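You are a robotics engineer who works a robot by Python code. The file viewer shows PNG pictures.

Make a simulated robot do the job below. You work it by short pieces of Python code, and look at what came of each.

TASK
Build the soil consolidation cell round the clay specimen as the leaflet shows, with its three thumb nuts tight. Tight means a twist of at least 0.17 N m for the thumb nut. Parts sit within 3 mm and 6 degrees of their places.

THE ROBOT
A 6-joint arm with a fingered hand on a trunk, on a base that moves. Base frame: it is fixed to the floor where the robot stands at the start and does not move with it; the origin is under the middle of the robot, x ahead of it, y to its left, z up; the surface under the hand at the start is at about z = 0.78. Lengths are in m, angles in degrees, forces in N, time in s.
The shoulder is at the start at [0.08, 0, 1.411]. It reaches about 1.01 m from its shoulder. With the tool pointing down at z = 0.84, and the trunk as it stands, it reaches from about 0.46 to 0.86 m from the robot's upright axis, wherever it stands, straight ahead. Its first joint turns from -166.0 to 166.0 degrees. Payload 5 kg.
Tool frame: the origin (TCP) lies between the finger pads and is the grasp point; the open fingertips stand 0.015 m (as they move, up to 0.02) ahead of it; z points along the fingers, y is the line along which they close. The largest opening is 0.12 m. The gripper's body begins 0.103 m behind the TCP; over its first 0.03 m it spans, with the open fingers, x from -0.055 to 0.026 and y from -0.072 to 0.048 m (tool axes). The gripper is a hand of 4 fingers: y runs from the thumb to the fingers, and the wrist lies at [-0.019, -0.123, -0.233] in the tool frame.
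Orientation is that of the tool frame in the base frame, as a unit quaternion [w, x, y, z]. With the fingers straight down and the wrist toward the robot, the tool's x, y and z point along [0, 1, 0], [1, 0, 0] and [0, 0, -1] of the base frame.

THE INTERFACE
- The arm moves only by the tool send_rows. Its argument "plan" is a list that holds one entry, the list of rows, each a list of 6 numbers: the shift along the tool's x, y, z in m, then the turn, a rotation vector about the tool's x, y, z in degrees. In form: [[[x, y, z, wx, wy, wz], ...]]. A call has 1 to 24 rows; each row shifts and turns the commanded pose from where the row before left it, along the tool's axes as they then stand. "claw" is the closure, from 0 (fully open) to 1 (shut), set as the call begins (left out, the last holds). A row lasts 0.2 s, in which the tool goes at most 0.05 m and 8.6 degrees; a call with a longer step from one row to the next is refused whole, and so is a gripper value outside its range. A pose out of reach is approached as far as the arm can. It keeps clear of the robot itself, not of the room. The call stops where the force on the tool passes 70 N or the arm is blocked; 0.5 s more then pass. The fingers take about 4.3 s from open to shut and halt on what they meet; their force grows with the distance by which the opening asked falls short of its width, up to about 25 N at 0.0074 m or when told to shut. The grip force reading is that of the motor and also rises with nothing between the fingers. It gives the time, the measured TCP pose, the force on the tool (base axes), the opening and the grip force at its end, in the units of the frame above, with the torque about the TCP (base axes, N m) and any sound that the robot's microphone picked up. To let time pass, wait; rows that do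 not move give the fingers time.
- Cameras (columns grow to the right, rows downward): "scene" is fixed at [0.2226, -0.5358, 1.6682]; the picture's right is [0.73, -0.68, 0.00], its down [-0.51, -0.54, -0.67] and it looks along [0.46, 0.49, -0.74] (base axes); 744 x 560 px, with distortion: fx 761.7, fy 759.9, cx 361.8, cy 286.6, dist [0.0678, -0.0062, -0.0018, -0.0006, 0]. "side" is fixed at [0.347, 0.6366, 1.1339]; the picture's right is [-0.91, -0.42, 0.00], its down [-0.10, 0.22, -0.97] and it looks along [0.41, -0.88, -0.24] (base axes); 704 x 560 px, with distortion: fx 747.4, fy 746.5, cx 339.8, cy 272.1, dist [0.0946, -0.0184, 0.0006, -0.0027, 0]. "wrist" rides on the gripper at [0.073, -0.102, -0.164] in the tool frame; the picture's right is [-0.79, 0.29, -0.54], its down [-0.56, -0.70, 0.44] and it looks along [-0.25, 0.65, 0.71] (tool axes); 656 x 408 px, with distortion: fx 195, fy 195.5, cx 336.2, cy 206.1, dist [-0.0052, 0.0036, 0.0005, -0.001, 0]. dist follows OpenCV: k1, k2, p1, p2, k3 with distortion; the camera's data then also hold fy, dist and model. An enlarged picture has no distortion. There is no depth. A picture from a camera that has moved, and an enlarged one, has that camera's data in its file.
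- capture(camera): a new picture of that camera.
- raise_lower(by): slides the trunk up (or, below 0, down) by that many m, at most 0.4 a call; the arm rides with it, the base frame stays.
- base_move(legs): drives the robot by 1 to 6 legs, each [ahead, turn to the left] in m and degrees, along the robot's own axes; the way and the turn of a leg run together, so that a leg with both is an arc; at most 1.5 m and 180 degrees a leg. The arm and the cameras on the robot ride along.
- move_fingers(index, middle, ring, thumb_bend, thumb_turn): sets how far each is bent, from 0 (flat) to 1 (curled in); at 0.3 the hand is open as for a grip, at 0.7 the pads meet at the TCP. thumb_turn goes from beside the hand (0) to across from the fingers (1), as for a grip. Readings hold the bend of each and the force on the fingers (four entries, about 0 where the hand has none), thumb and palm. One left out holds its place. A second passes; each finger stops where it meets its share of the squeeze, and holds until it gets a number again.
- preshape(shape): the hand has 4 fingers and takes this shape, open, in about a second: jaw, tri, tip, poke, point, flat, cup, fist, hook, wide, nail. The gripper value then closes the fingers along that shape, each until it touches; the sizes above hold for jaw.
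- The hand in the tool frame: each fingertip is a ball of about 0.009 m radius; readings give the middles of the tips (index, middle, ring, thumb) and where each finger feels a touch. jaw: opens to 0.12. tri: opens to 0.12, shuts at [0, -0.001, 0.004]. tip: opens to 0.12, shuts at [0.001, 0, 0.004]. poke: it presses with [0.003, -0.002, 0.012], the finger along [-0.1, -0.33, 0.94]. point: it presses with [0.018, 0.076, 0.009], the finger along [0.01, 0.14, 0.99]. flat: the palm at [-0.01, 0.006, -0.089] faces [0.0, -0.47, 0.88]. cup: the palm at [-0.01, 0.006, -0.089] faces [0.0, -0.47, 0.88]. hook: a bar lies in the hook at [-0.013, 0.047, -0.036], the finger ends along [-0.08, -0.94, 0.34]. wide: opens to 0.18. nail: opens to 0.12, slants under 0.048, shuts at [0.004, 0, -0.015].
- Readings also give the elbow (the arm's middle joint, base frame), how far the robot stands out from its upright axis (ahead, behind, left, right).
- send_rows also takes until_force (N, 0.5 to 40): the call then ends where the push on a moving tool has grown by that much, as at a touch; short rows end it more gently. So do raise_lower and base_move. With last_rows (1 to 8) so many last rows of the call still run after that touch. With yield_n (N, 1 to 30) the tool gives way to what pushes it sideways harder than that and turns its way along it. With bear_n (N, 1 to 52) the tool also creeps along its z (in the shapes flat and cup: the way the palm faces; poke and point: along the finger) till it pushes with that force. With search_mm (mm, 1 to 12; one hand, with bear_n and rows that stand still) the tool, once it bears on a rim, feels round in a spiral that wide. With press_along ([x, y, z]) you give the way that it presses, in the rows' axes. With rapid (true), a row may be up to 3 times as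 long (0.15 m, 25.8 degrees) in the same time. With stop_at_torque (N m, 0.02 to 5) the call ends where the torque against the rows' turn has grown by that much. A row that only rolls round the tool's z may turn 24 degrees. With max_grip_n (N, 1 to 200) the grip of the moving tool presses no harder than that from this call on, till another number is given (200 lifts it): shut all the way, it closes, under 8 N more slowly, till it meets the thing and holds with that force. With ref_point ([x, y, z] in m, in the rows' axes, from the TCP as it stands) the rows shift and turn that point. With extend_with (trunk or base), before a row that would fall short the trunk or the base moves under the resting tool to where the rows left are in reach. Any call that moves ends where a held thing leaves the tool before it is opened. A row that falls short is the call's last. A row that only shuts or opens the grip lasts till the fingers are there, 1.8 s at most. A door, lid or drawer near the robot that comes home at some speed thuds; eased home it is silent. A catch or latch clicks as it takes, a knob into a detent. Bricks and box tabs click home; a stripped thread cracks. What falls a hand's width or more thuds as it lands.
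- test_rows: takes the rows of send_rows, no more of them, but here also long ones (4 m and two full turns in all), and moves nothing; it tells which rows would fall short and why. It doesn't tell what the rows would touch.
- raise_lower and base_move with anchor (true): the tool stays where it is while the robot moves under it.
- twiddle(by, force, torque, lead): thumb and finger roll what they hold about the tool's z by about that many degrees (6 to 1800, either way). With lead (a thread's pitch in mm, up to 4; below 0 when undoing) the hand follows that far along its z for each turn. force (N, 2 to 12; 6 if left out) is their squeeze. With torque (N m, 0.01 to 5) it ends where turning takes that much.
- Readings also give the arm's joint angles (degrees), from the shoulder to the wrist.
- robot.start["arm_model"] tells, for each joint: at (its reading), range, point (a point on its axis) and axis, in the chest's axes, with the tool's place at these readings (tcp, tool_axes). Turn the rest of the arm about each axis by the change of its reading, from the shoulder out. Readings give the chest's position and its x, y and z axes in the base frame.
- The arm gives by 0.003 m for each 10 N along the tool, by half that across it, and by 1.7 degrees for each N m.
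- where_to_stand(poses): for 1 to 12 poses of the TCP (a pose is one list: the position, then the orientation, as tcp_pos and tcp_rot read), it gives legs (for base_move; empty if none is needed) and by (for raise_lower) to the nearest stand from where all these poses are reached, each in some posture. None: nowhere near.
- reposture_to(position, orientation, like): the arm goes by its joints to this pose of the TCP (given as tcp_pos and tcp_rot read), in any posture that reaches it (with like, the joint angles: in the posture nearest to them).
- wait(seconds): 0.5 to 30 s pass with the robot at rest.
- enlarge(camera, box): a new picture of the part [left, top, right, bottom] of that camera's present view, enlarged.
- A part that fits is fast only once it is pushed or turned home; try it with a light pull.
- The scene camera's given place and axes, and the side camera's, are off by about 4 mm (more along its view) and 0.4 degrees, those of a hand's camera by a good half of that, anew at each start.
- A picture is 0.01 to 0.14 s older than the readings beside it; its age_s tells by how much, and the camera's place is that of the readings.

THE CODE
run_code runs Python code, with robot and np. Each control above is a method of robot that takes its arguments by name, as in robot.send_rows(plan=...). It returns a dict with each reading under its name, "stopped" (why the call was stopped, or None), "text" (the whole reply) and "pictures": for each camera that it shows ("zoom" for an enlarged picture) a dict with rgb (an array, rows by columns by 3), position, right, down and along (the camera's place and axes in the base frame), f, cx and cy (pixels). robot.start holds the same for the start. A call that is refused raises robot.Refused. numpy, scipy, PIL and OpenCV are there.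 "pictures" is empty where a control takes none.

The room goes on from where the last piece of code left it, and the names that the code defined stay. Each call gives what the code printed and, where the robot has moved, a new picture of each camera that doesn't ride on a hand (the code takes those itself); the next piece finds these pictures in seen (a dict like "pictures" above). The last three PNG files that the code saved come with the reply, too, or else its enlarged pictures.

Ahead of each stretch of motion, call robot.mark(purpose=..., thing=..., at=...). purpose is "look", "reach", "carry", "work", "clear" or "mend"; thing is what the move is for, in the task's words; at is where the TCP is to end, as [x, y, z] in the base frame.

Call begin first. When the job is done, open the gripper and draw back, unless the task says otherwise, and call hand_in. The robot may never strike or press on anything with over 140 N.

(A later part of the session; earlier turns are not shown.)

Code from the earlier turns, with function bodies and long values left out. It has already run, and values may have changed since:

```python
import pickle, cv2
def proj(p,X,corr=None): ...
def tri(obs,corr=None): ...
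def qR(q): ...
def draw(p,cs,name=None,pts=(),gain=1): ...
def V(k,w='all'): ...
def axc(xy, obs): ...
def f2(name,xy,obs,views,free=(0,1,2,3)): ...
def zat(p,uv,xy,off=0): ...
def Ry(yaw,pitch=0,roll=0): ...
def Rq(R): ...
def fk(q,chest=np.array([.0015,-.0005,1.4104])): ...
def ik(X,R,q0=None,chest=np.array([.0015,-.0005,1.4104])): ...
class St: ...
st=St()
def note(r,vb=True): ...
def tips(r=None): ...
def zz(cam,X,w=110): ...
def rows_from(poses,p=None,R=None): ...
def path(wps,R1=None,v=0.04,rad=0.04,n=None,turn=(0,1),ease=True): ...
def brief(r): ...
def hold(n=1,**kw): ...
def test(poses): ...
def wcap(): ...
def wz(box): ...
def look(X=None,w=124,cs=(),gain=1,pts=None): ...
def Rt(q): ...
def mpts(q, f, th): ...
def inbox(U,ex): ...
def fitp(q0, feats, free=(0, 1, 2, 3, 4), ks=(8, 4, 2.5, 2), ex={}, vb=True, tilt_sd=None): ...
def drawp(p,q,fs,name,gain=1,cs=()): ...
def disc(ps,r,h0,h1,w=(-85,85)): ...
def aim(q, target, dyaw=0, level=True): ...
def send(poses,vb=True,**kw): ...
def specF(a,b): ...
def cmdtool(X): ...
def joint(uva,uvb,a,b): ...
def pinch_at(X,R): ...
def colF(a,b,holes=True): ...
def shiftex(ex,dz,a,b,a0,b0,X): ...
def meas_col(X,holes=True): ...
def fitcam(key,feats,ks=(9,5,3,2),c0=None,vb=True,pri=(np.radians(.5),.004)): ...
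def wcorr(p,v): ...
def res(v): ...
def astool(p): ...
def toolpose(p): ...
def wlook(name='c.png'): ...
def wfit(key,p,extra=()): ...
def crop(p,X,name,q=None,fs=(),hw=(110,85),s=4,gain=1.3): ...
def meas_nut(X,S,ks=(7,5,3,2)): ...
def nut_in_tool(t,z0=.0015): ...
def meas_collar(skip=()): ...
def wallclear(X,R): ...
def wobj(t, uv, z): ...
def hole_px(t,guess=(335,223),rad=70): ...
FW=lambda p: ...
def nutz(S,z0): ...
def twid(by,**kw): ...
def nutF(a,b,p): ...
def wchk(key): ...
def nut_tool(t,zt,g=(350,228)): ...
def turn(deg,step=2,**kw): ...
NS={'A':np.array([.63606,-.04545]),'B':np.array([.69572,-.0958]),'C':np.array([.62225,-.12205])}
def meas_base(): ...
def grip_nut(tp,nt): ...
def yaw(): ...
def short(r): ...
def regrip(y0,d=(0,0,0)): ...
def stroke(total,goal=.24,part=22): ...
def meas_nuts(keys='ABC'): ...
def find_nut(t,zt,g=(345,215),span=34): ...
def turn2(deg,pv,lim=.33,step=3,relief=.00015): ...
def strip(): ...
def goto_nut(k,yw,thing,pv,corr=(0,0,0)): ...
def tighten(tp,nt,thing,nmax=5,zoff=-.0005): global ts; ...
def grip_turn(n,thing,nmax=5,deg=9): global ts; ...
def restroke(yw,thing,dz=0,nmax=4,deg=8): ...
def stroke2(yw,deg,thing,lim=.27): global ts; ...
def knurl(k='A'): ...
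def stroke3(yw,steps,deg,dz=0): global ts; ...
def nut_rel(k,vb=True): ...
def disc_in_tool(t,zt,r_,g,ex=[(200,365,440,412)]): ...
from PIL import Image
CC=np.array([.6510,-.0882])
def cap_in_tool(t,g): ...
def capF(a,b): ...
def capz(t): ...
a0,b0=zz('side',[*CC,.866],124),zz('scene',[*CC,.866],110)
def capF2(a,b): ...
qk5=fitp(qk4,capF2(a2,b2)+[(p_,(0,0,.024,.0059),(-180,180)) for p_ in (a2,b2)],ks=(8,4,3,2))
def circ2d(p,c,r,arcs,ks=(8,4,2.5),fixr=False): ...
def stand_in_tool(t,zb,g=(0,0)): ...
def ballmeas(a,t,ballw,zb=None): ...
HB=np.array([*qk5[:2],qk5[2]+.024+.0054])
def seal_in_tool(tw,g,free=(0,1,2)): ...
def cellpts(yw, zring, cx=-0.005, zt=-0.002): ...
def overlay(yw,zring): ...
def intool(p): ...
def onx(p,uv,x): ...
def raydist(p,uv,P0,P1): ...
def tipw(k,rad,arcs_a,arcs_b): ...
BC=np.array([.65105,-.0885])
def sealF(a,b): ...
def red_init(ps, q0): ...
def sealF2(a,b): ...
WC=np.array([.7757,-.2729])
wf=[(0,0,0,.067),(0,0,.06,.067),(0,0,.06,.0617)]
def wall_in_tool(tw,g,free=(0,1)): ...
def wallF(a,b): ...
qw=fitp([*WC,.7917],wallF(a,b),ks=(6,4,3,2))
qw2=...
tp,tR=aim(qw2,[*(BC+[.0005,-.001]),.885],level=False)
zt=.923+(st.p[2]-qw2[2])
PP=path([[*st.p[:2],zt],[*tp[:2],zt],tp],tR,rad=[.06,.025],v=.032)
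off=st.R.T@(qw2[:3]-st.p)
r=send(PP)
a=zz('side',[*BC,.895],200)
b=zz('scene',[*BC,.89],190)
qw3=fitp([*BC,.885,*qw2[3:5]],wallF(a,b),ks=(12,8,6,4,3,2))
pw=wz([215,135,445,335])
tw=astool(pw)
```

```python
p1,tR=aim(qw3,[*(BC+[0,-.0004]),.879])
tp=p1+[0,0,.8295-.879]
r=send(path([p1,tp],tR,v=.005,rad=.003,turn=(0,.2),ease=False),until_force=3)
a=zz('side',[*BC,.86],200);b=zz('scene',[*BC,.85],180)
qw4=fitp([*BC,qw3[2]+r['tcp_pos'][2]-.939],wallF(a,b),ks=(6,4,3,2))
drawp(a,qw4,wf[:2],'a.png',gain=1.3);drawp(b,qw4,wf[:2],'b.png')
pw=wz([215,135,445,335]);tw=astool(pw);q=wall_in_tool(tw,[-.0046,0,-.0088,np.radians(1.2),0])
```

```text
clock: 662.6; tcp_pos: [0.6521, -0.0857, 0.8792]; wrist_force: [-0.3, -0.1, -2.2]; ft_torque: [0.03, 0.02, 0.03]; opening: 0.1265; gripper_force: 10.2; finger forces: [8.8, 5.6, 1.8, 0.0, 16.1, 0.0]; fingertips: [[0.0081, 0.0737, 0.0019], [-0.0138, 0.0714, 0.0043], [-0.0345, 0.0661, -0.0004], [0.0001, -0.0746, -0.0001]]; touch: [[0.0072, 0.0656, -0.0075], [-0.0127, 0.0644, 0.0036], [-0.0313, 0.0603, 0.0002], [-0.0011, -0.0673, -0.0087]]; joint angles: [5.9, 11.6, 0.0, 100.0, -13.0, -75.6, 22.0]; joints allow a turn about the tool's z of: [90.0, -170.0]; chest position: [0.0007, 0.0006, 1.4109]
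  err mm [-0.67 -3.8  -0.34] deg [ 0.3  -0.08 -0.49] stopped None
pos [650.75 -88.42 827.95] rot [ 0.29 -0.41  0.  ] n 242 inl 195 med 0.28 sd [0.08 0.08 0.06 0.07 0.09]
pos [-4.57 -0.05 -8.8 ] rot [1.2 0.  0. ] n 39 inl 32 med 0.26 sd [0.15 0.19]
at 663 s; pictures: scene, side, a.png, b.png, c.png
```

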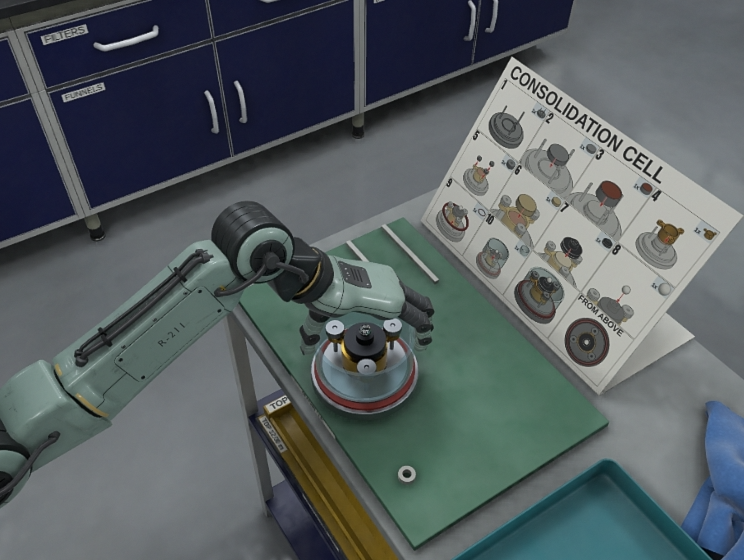

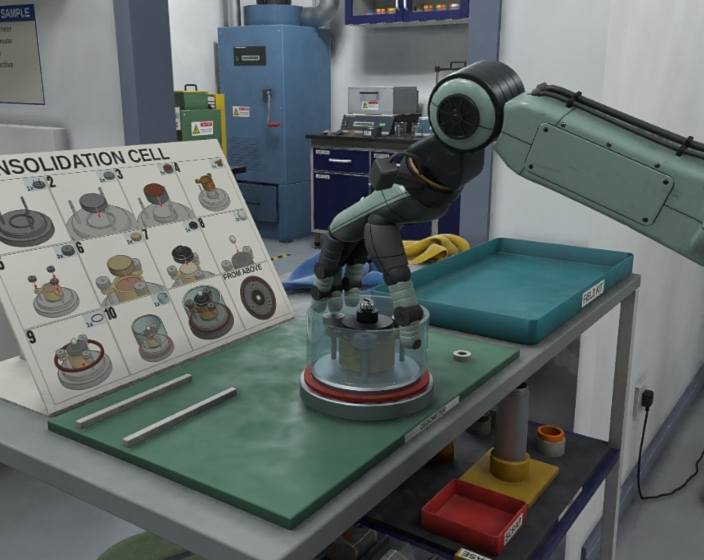

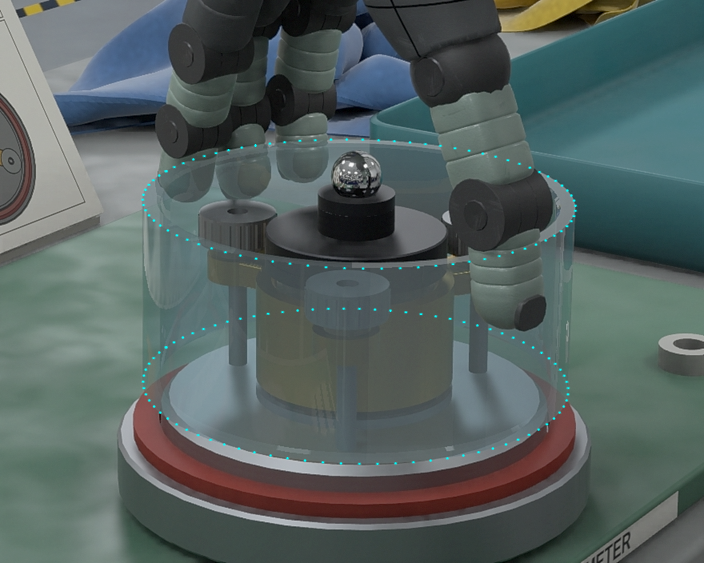

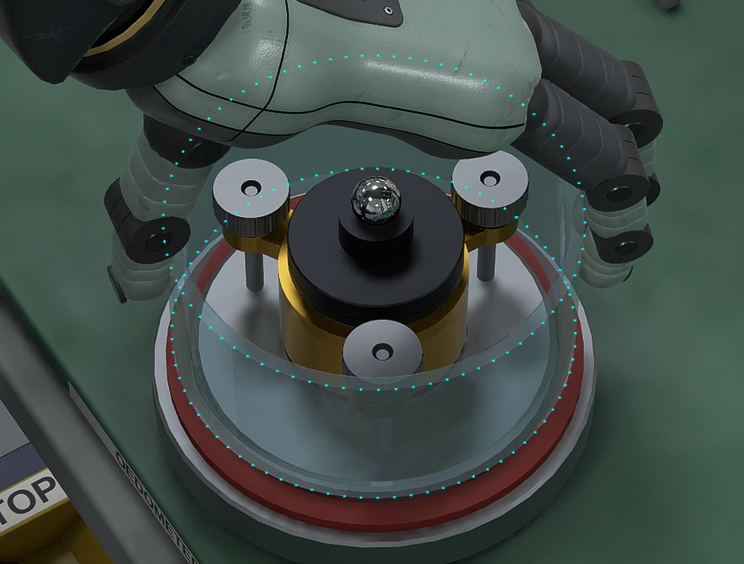

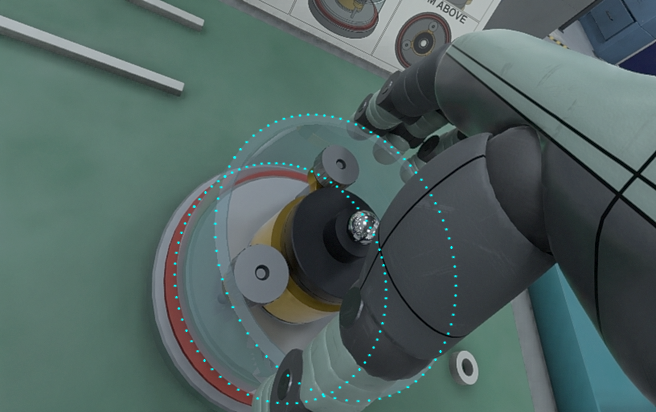

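```python
tp=st.p+[0,0,-.0155]
r=send(path([tp],n=7,ease=False),until_force=6)
a=zz('side',[*BC,.85],190);b=zz('scene',[*BC,.845],170)
qw5=fitp([*BC,qw4[2]+r['tcp_pos'][2]-.8792],wallF(a,b),ks=(6,4,3,2))
drawp(a,qw5,wf[1:2],'a.png',gain=1.3);drawp(b,qw5,wf[1:2],'b.png')
pw=wz([215,135,445,335]);draw(astool(pw),[],'c.png',gain=1.3);
```

```text
clock: 664.8; tcp_pos: [0.6539, -0.0833, 0.8678]; wrist_force: [-0.4, 0.0, -0.3]; ft_torque: [0.03, 0.08, 0.03]; opening: 0.1268; gripper_force: 9.5; finger forces: [9.0, 5.6, 1.7, 0.1, 16.5, 0.0]; fingertips: [[0.0081, 0.0737, 0.0019], [-0.0138, 0.0714, 0.0043], [-0.0345, 0.0661, -0.0004], [0.0001, -0.0746, -0.0001]]; touch: [[0.0082, 0.0652, -0.0072], [-0.0135, 0.0642, 0.0043], [-0.0318, 0.0603, -0.0007], [-0.0012, -0.0664, -0.0101]]; joint angles: [5.7, 11.5, 0.0, 98.2, -13.2, -73.9, 22.6]; joints allow a turn about the tool's z of: [100.0, -160.0]; chest position: [-0.0002, 0.0011, 1.4111]; stopped in row 7: the force on the tool changed by as much as was asked; the commanded pose now lies on the row's line, as far along as the tool got
  err mm [ 1.13 -1.4   0.  ] deg [ 0.17  0.11 -0.23] stopped stopped in row 7: the force on the tool changed by as much as was asked; the commanded pose now lies on the row's line, as far along as the tool got
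pos [651.39 -87.82 815.85] rot [-0.39 -0.06  0.  ] n 225 inl 161 med 0.5 sd [0.09 0.11 0.1  0.11 0.12]
at 665 s; pictures: scene, side, a.png, b.png, c.png
```

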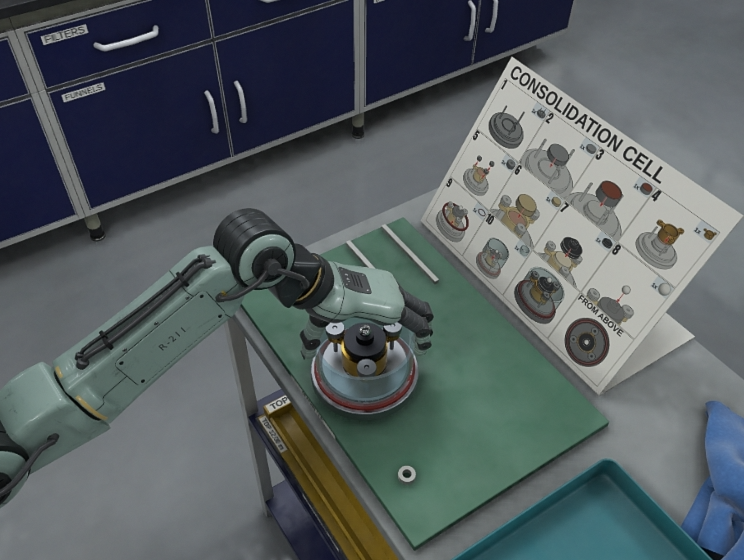

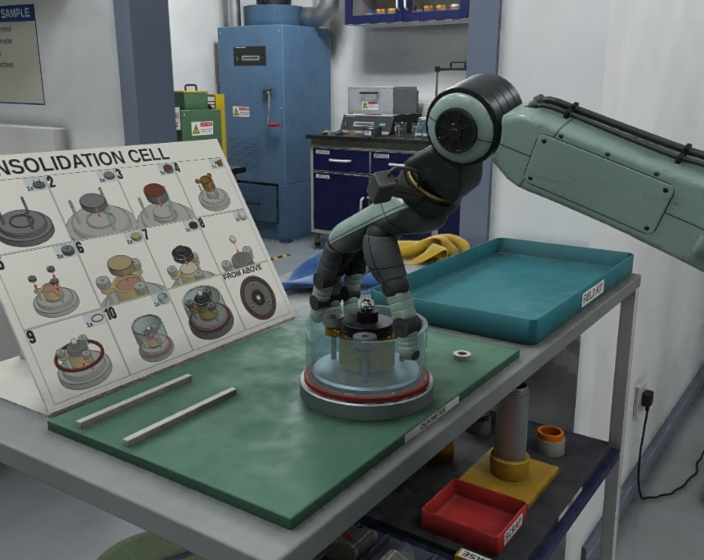

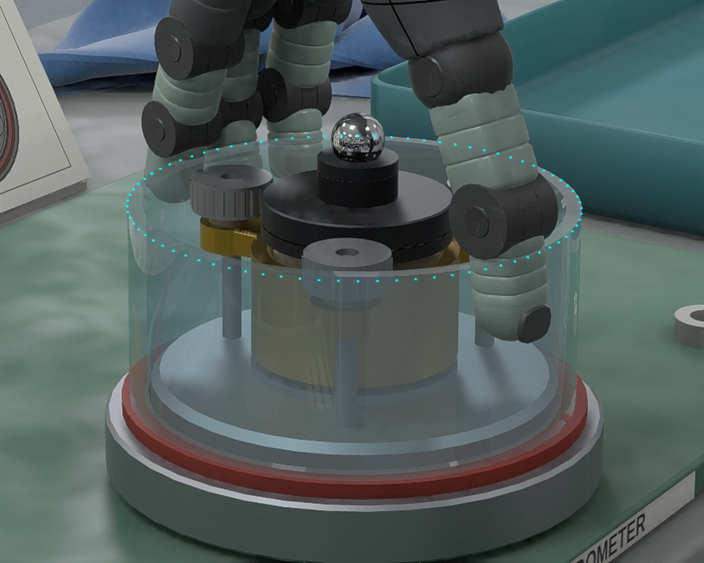

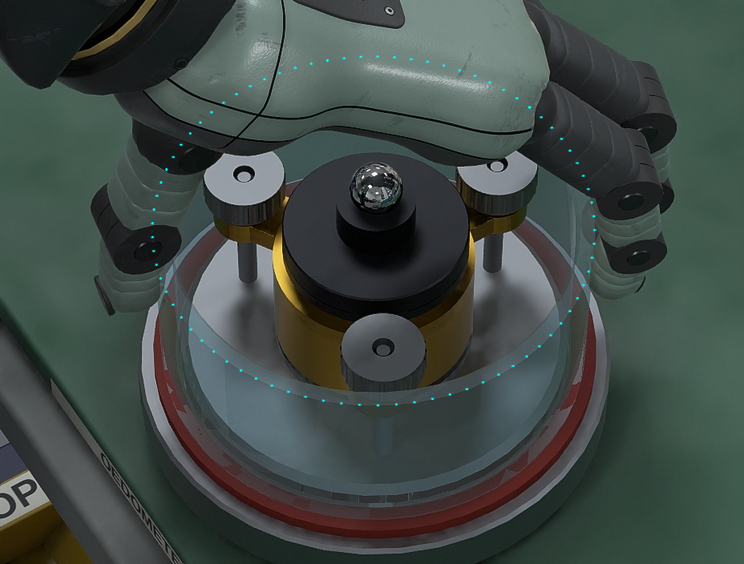

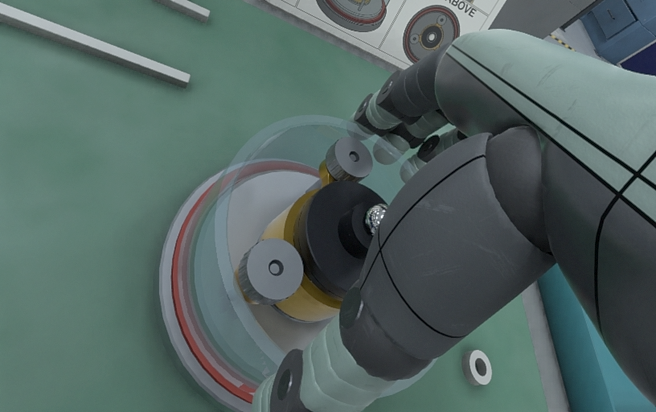

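```python
st.p[:2]=tp[:2]
fin=np.array([.62,-.06,1.0])
robot.mark(purpose='clear',thing='clear cell wall',at=list(fin))
r=hold(1,claw=.14,vb=False);short(r);print(r['opening'])
assert r['opening']>.145
r=send(path([[*st.p[:2],.955],fin],rad=.025,v=.03))
a=zz('side',[*BC,.85],190);b=zz('scene',[*BC,.845],170)
print('wall');qw6=fitp([*BC,.816],wallF(a,b),ks=(6,4,3,2))
print('seal');fitp([*BC,.812],[(p_,f_,(-80,80)) for p_ in (a,b) for f_ in [(0,0,.004,.0699),(0,0,0,.0699)]],ks=(4,3,2))
print('base');fitp([*BC,.8107],[(p_,f_,(-75,75)) for p_ in (a,b) for f_ in [(0,0,0,.075),(0,0,.0013,.0738)]]+[(a,(-.015,0,.075),'L'),(a,(-.015,0,.075),'R')],free=(0,1),ks=(3,2))
a2,b2=zz('side',[*CC,.872],136),zz('scene',[*CC,.872],124)
print('cap');fitp(qk5,capF2(a2,b2),ks=(4,3,2))
print('ball',tri([(p_,circ2d(p_,proj(p_,HB),.008*p_['f']/np.linalg.norm(HB-p_['position']),[(150,390)],ks=(4,2.5),fixr=True)[0]) for p_ in (a2,b2)]),HB)
for n in (NS.values() if isinstance(NS,dict) else NS):
    print('nut');fitp([*n[:2],.8757],[(p_,(0,0,0,.0126),(-180,180)) for p_ in (a2,b2)],free=(0,1,2),ks=(4,3,2))
draw(a,[],'a.png',gain=1.2);draw(b,[],'b.png');draw(a2,[],'c.png',gain=1.3);
```

```text
t 666.3 F [-0.1, -0.2, -0.1] T [-0.02, 0.02, 0.02] fing [0.0, 0.0, 0.0, 0.0, 0.0, 0.1] z 0.8675 yaw -28.0 None  []
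0.155
clock: 668.2; tcp_pos: [0.6208, -0.0626, 1.0024]; wrist_force: [-1.0, -0.5, 0.5]; ft_torque: [0.01, 0.02, 0.0]; opening: 0.1547; gripper_force: 0.0; finger forces: [0.1, 0.0, 0.2, 0.1, 0.0, 0.1]; fingertips: [[0.0075, 0.0864, -0.0073], [-0.0152, 0.087, -0.0071], [-0.0351, 0.0865, -0.0113], [-0.0005, -0.0873, -0.0078]]; joint angles: [3.2, 14.8, 0.0, 118.4, -14.3, -96.9, 19.3]; joints allow a turn about the tool's z of: [50.0, -100.0]; chest position: [0.0, 0.0011, 1.4111]
  err mm [ 0.8 -2.6  2.4] deg [ 0.16 -0.3  -0.39] stopped None
wall
pos [651.4  -87.89 815.98] rot [-0.47 -0.09  0.  ] n 255 inl 186 med 0.39 sd [0.08 0.09 0.08 0.1  0.11]
seal
pos [650.86 -88.76 811.98] rot [0.04 0.31 0.  ] n 228 inl 181 med 0.45 sd [0.15 0.21 0.16 0.24 0.17]
base
pos [651.09 -88.46 810.7 ] rot [0. 0. 0.] n 255 inl 250 med 0.24 sd [0.04 0.05]
cap
pos [650.61 -89.18 865.71] rot [0.17 0.18 0.  ] n 464 inl 408 med 0.27 sd [0.05 0.06 0.03 0.12 0.1 ]
ball (array([ 0.6509, -0.0897,  0.8947]), [np.float64(2.463224697162473e-05), np.float64(2.4632246971606463e-05)]) [ 0.6513 -0.089   0.8951]
nut
pos [635.74 -46.44 875.72] rot [0. 0. 0.] n 109 inl 77 med 0.46 sd [0.08 0.09 0.06]
nut
pos [695.39 -96.56 875.56] rot [0. 0. 0.] n 115 inl 75 med 0.48 sd [0.08 0.08 0.06]
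nut
pos [ 622.11 -123.06  875.67] rot [0. 0. 0.] n 109 inl 77 med 0.5 sd [0.09 0.08 0.06]
at 668 s; pictures: scene, side, a.png, b.png, c.png
```

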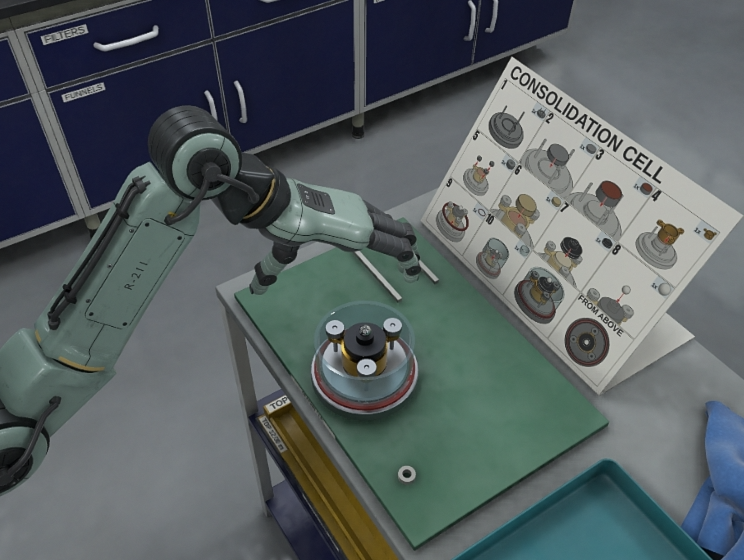

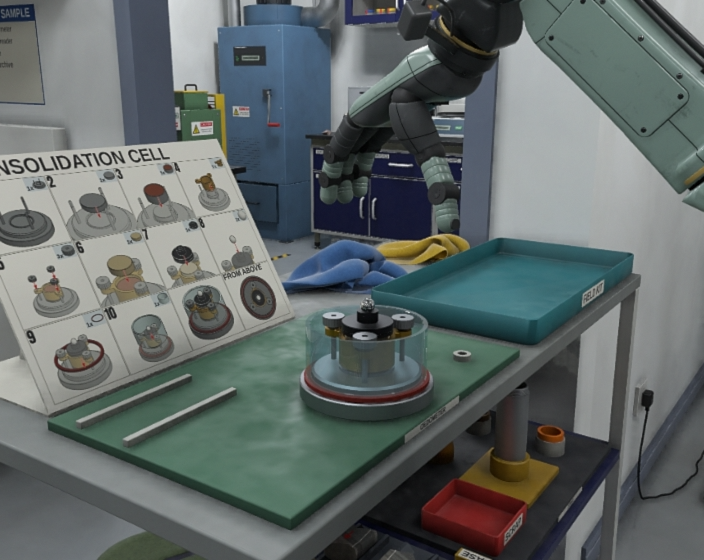

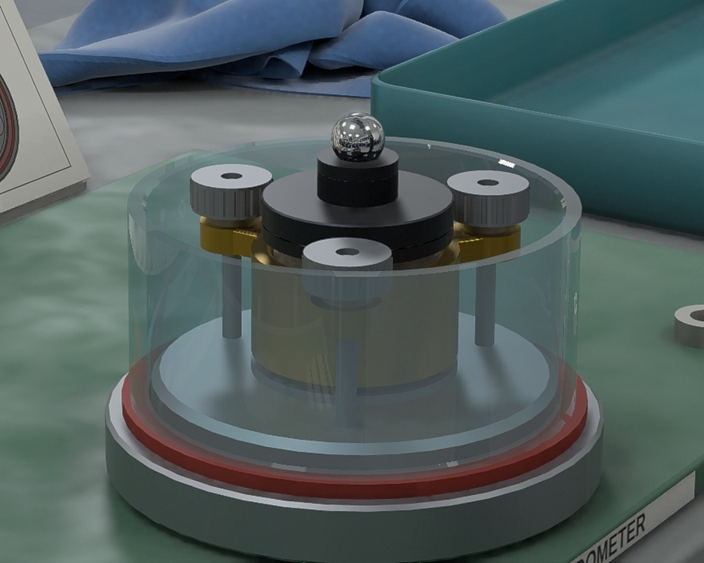

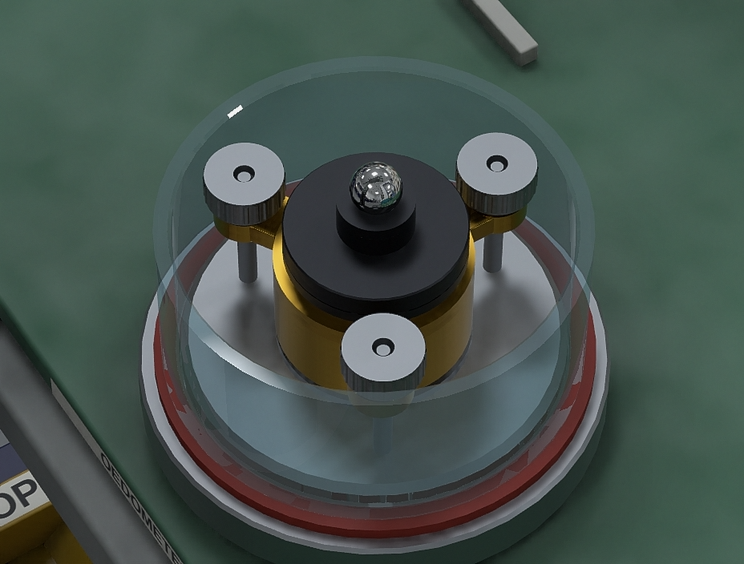

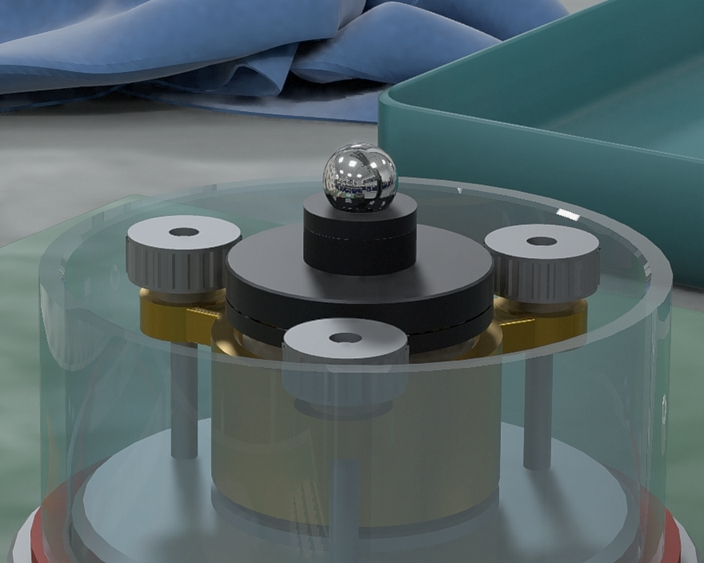

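```python
r=note(robot.wait(seconds=4),False)
a3,b3=zz('side',[*CC,.866],124),zz('scene',[*CC,.872],124)
print('cap');fitp(qk5,capF2(a3,b3),ks=(6,4,3,2))
N_=list(NS.values()) if isinstance(NS,dict) else NS
rows=[]
for p_ in (a0,a3):
    row=[]
    for n in N_:
        u=proj(p_,np.array([*n[:2],.871])).astype(int);c=p_['rgb'][u[1]-50:u[1]+50,u[0]-75:u[0]+75].astype(float).mean(2)
        m=c[50:85,25:125];c=np.clip((c-m.mean())/m.std()*45+128,0,255).astype(np.uint8);row.append(cv2.resize(c,None,fx=3,fy=3,interpolation=cv2.INTER_CUBIC))
    rows.append(np.hstack(row))
Image.fromarray(np.vstack(rows)).save('a.png');draw(a3,[],'b.png',gain=1.3);
```

```text
cap
pos [650.63 -89.17 865.69] rot [0.17 0.19 0.  ] n 467 inl 405 med 0.29 sd [0.06 0.06 0.03 0.12 0.1 ]
at 672 s; pictures: scene, side, a.png, b.png
```

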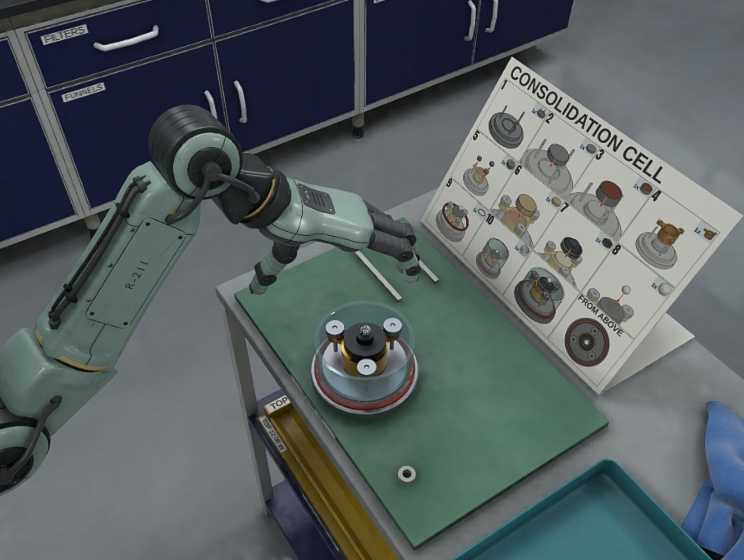

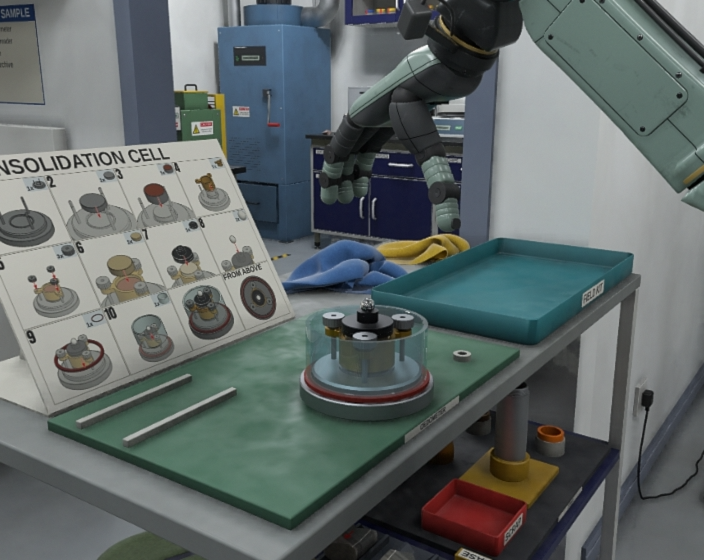

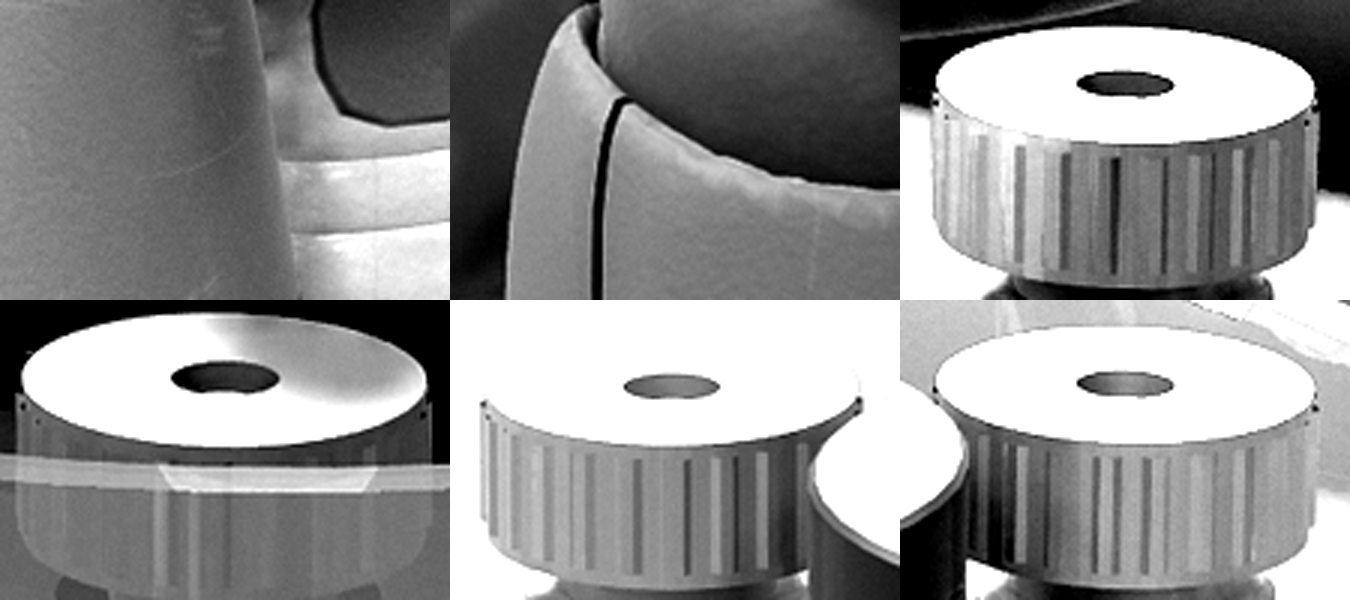

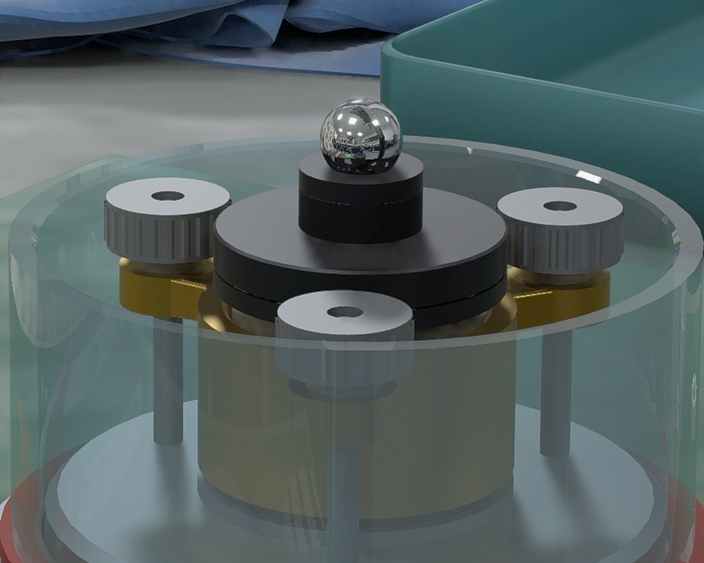

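Request:
hand_in()

```text
Handed in.
```

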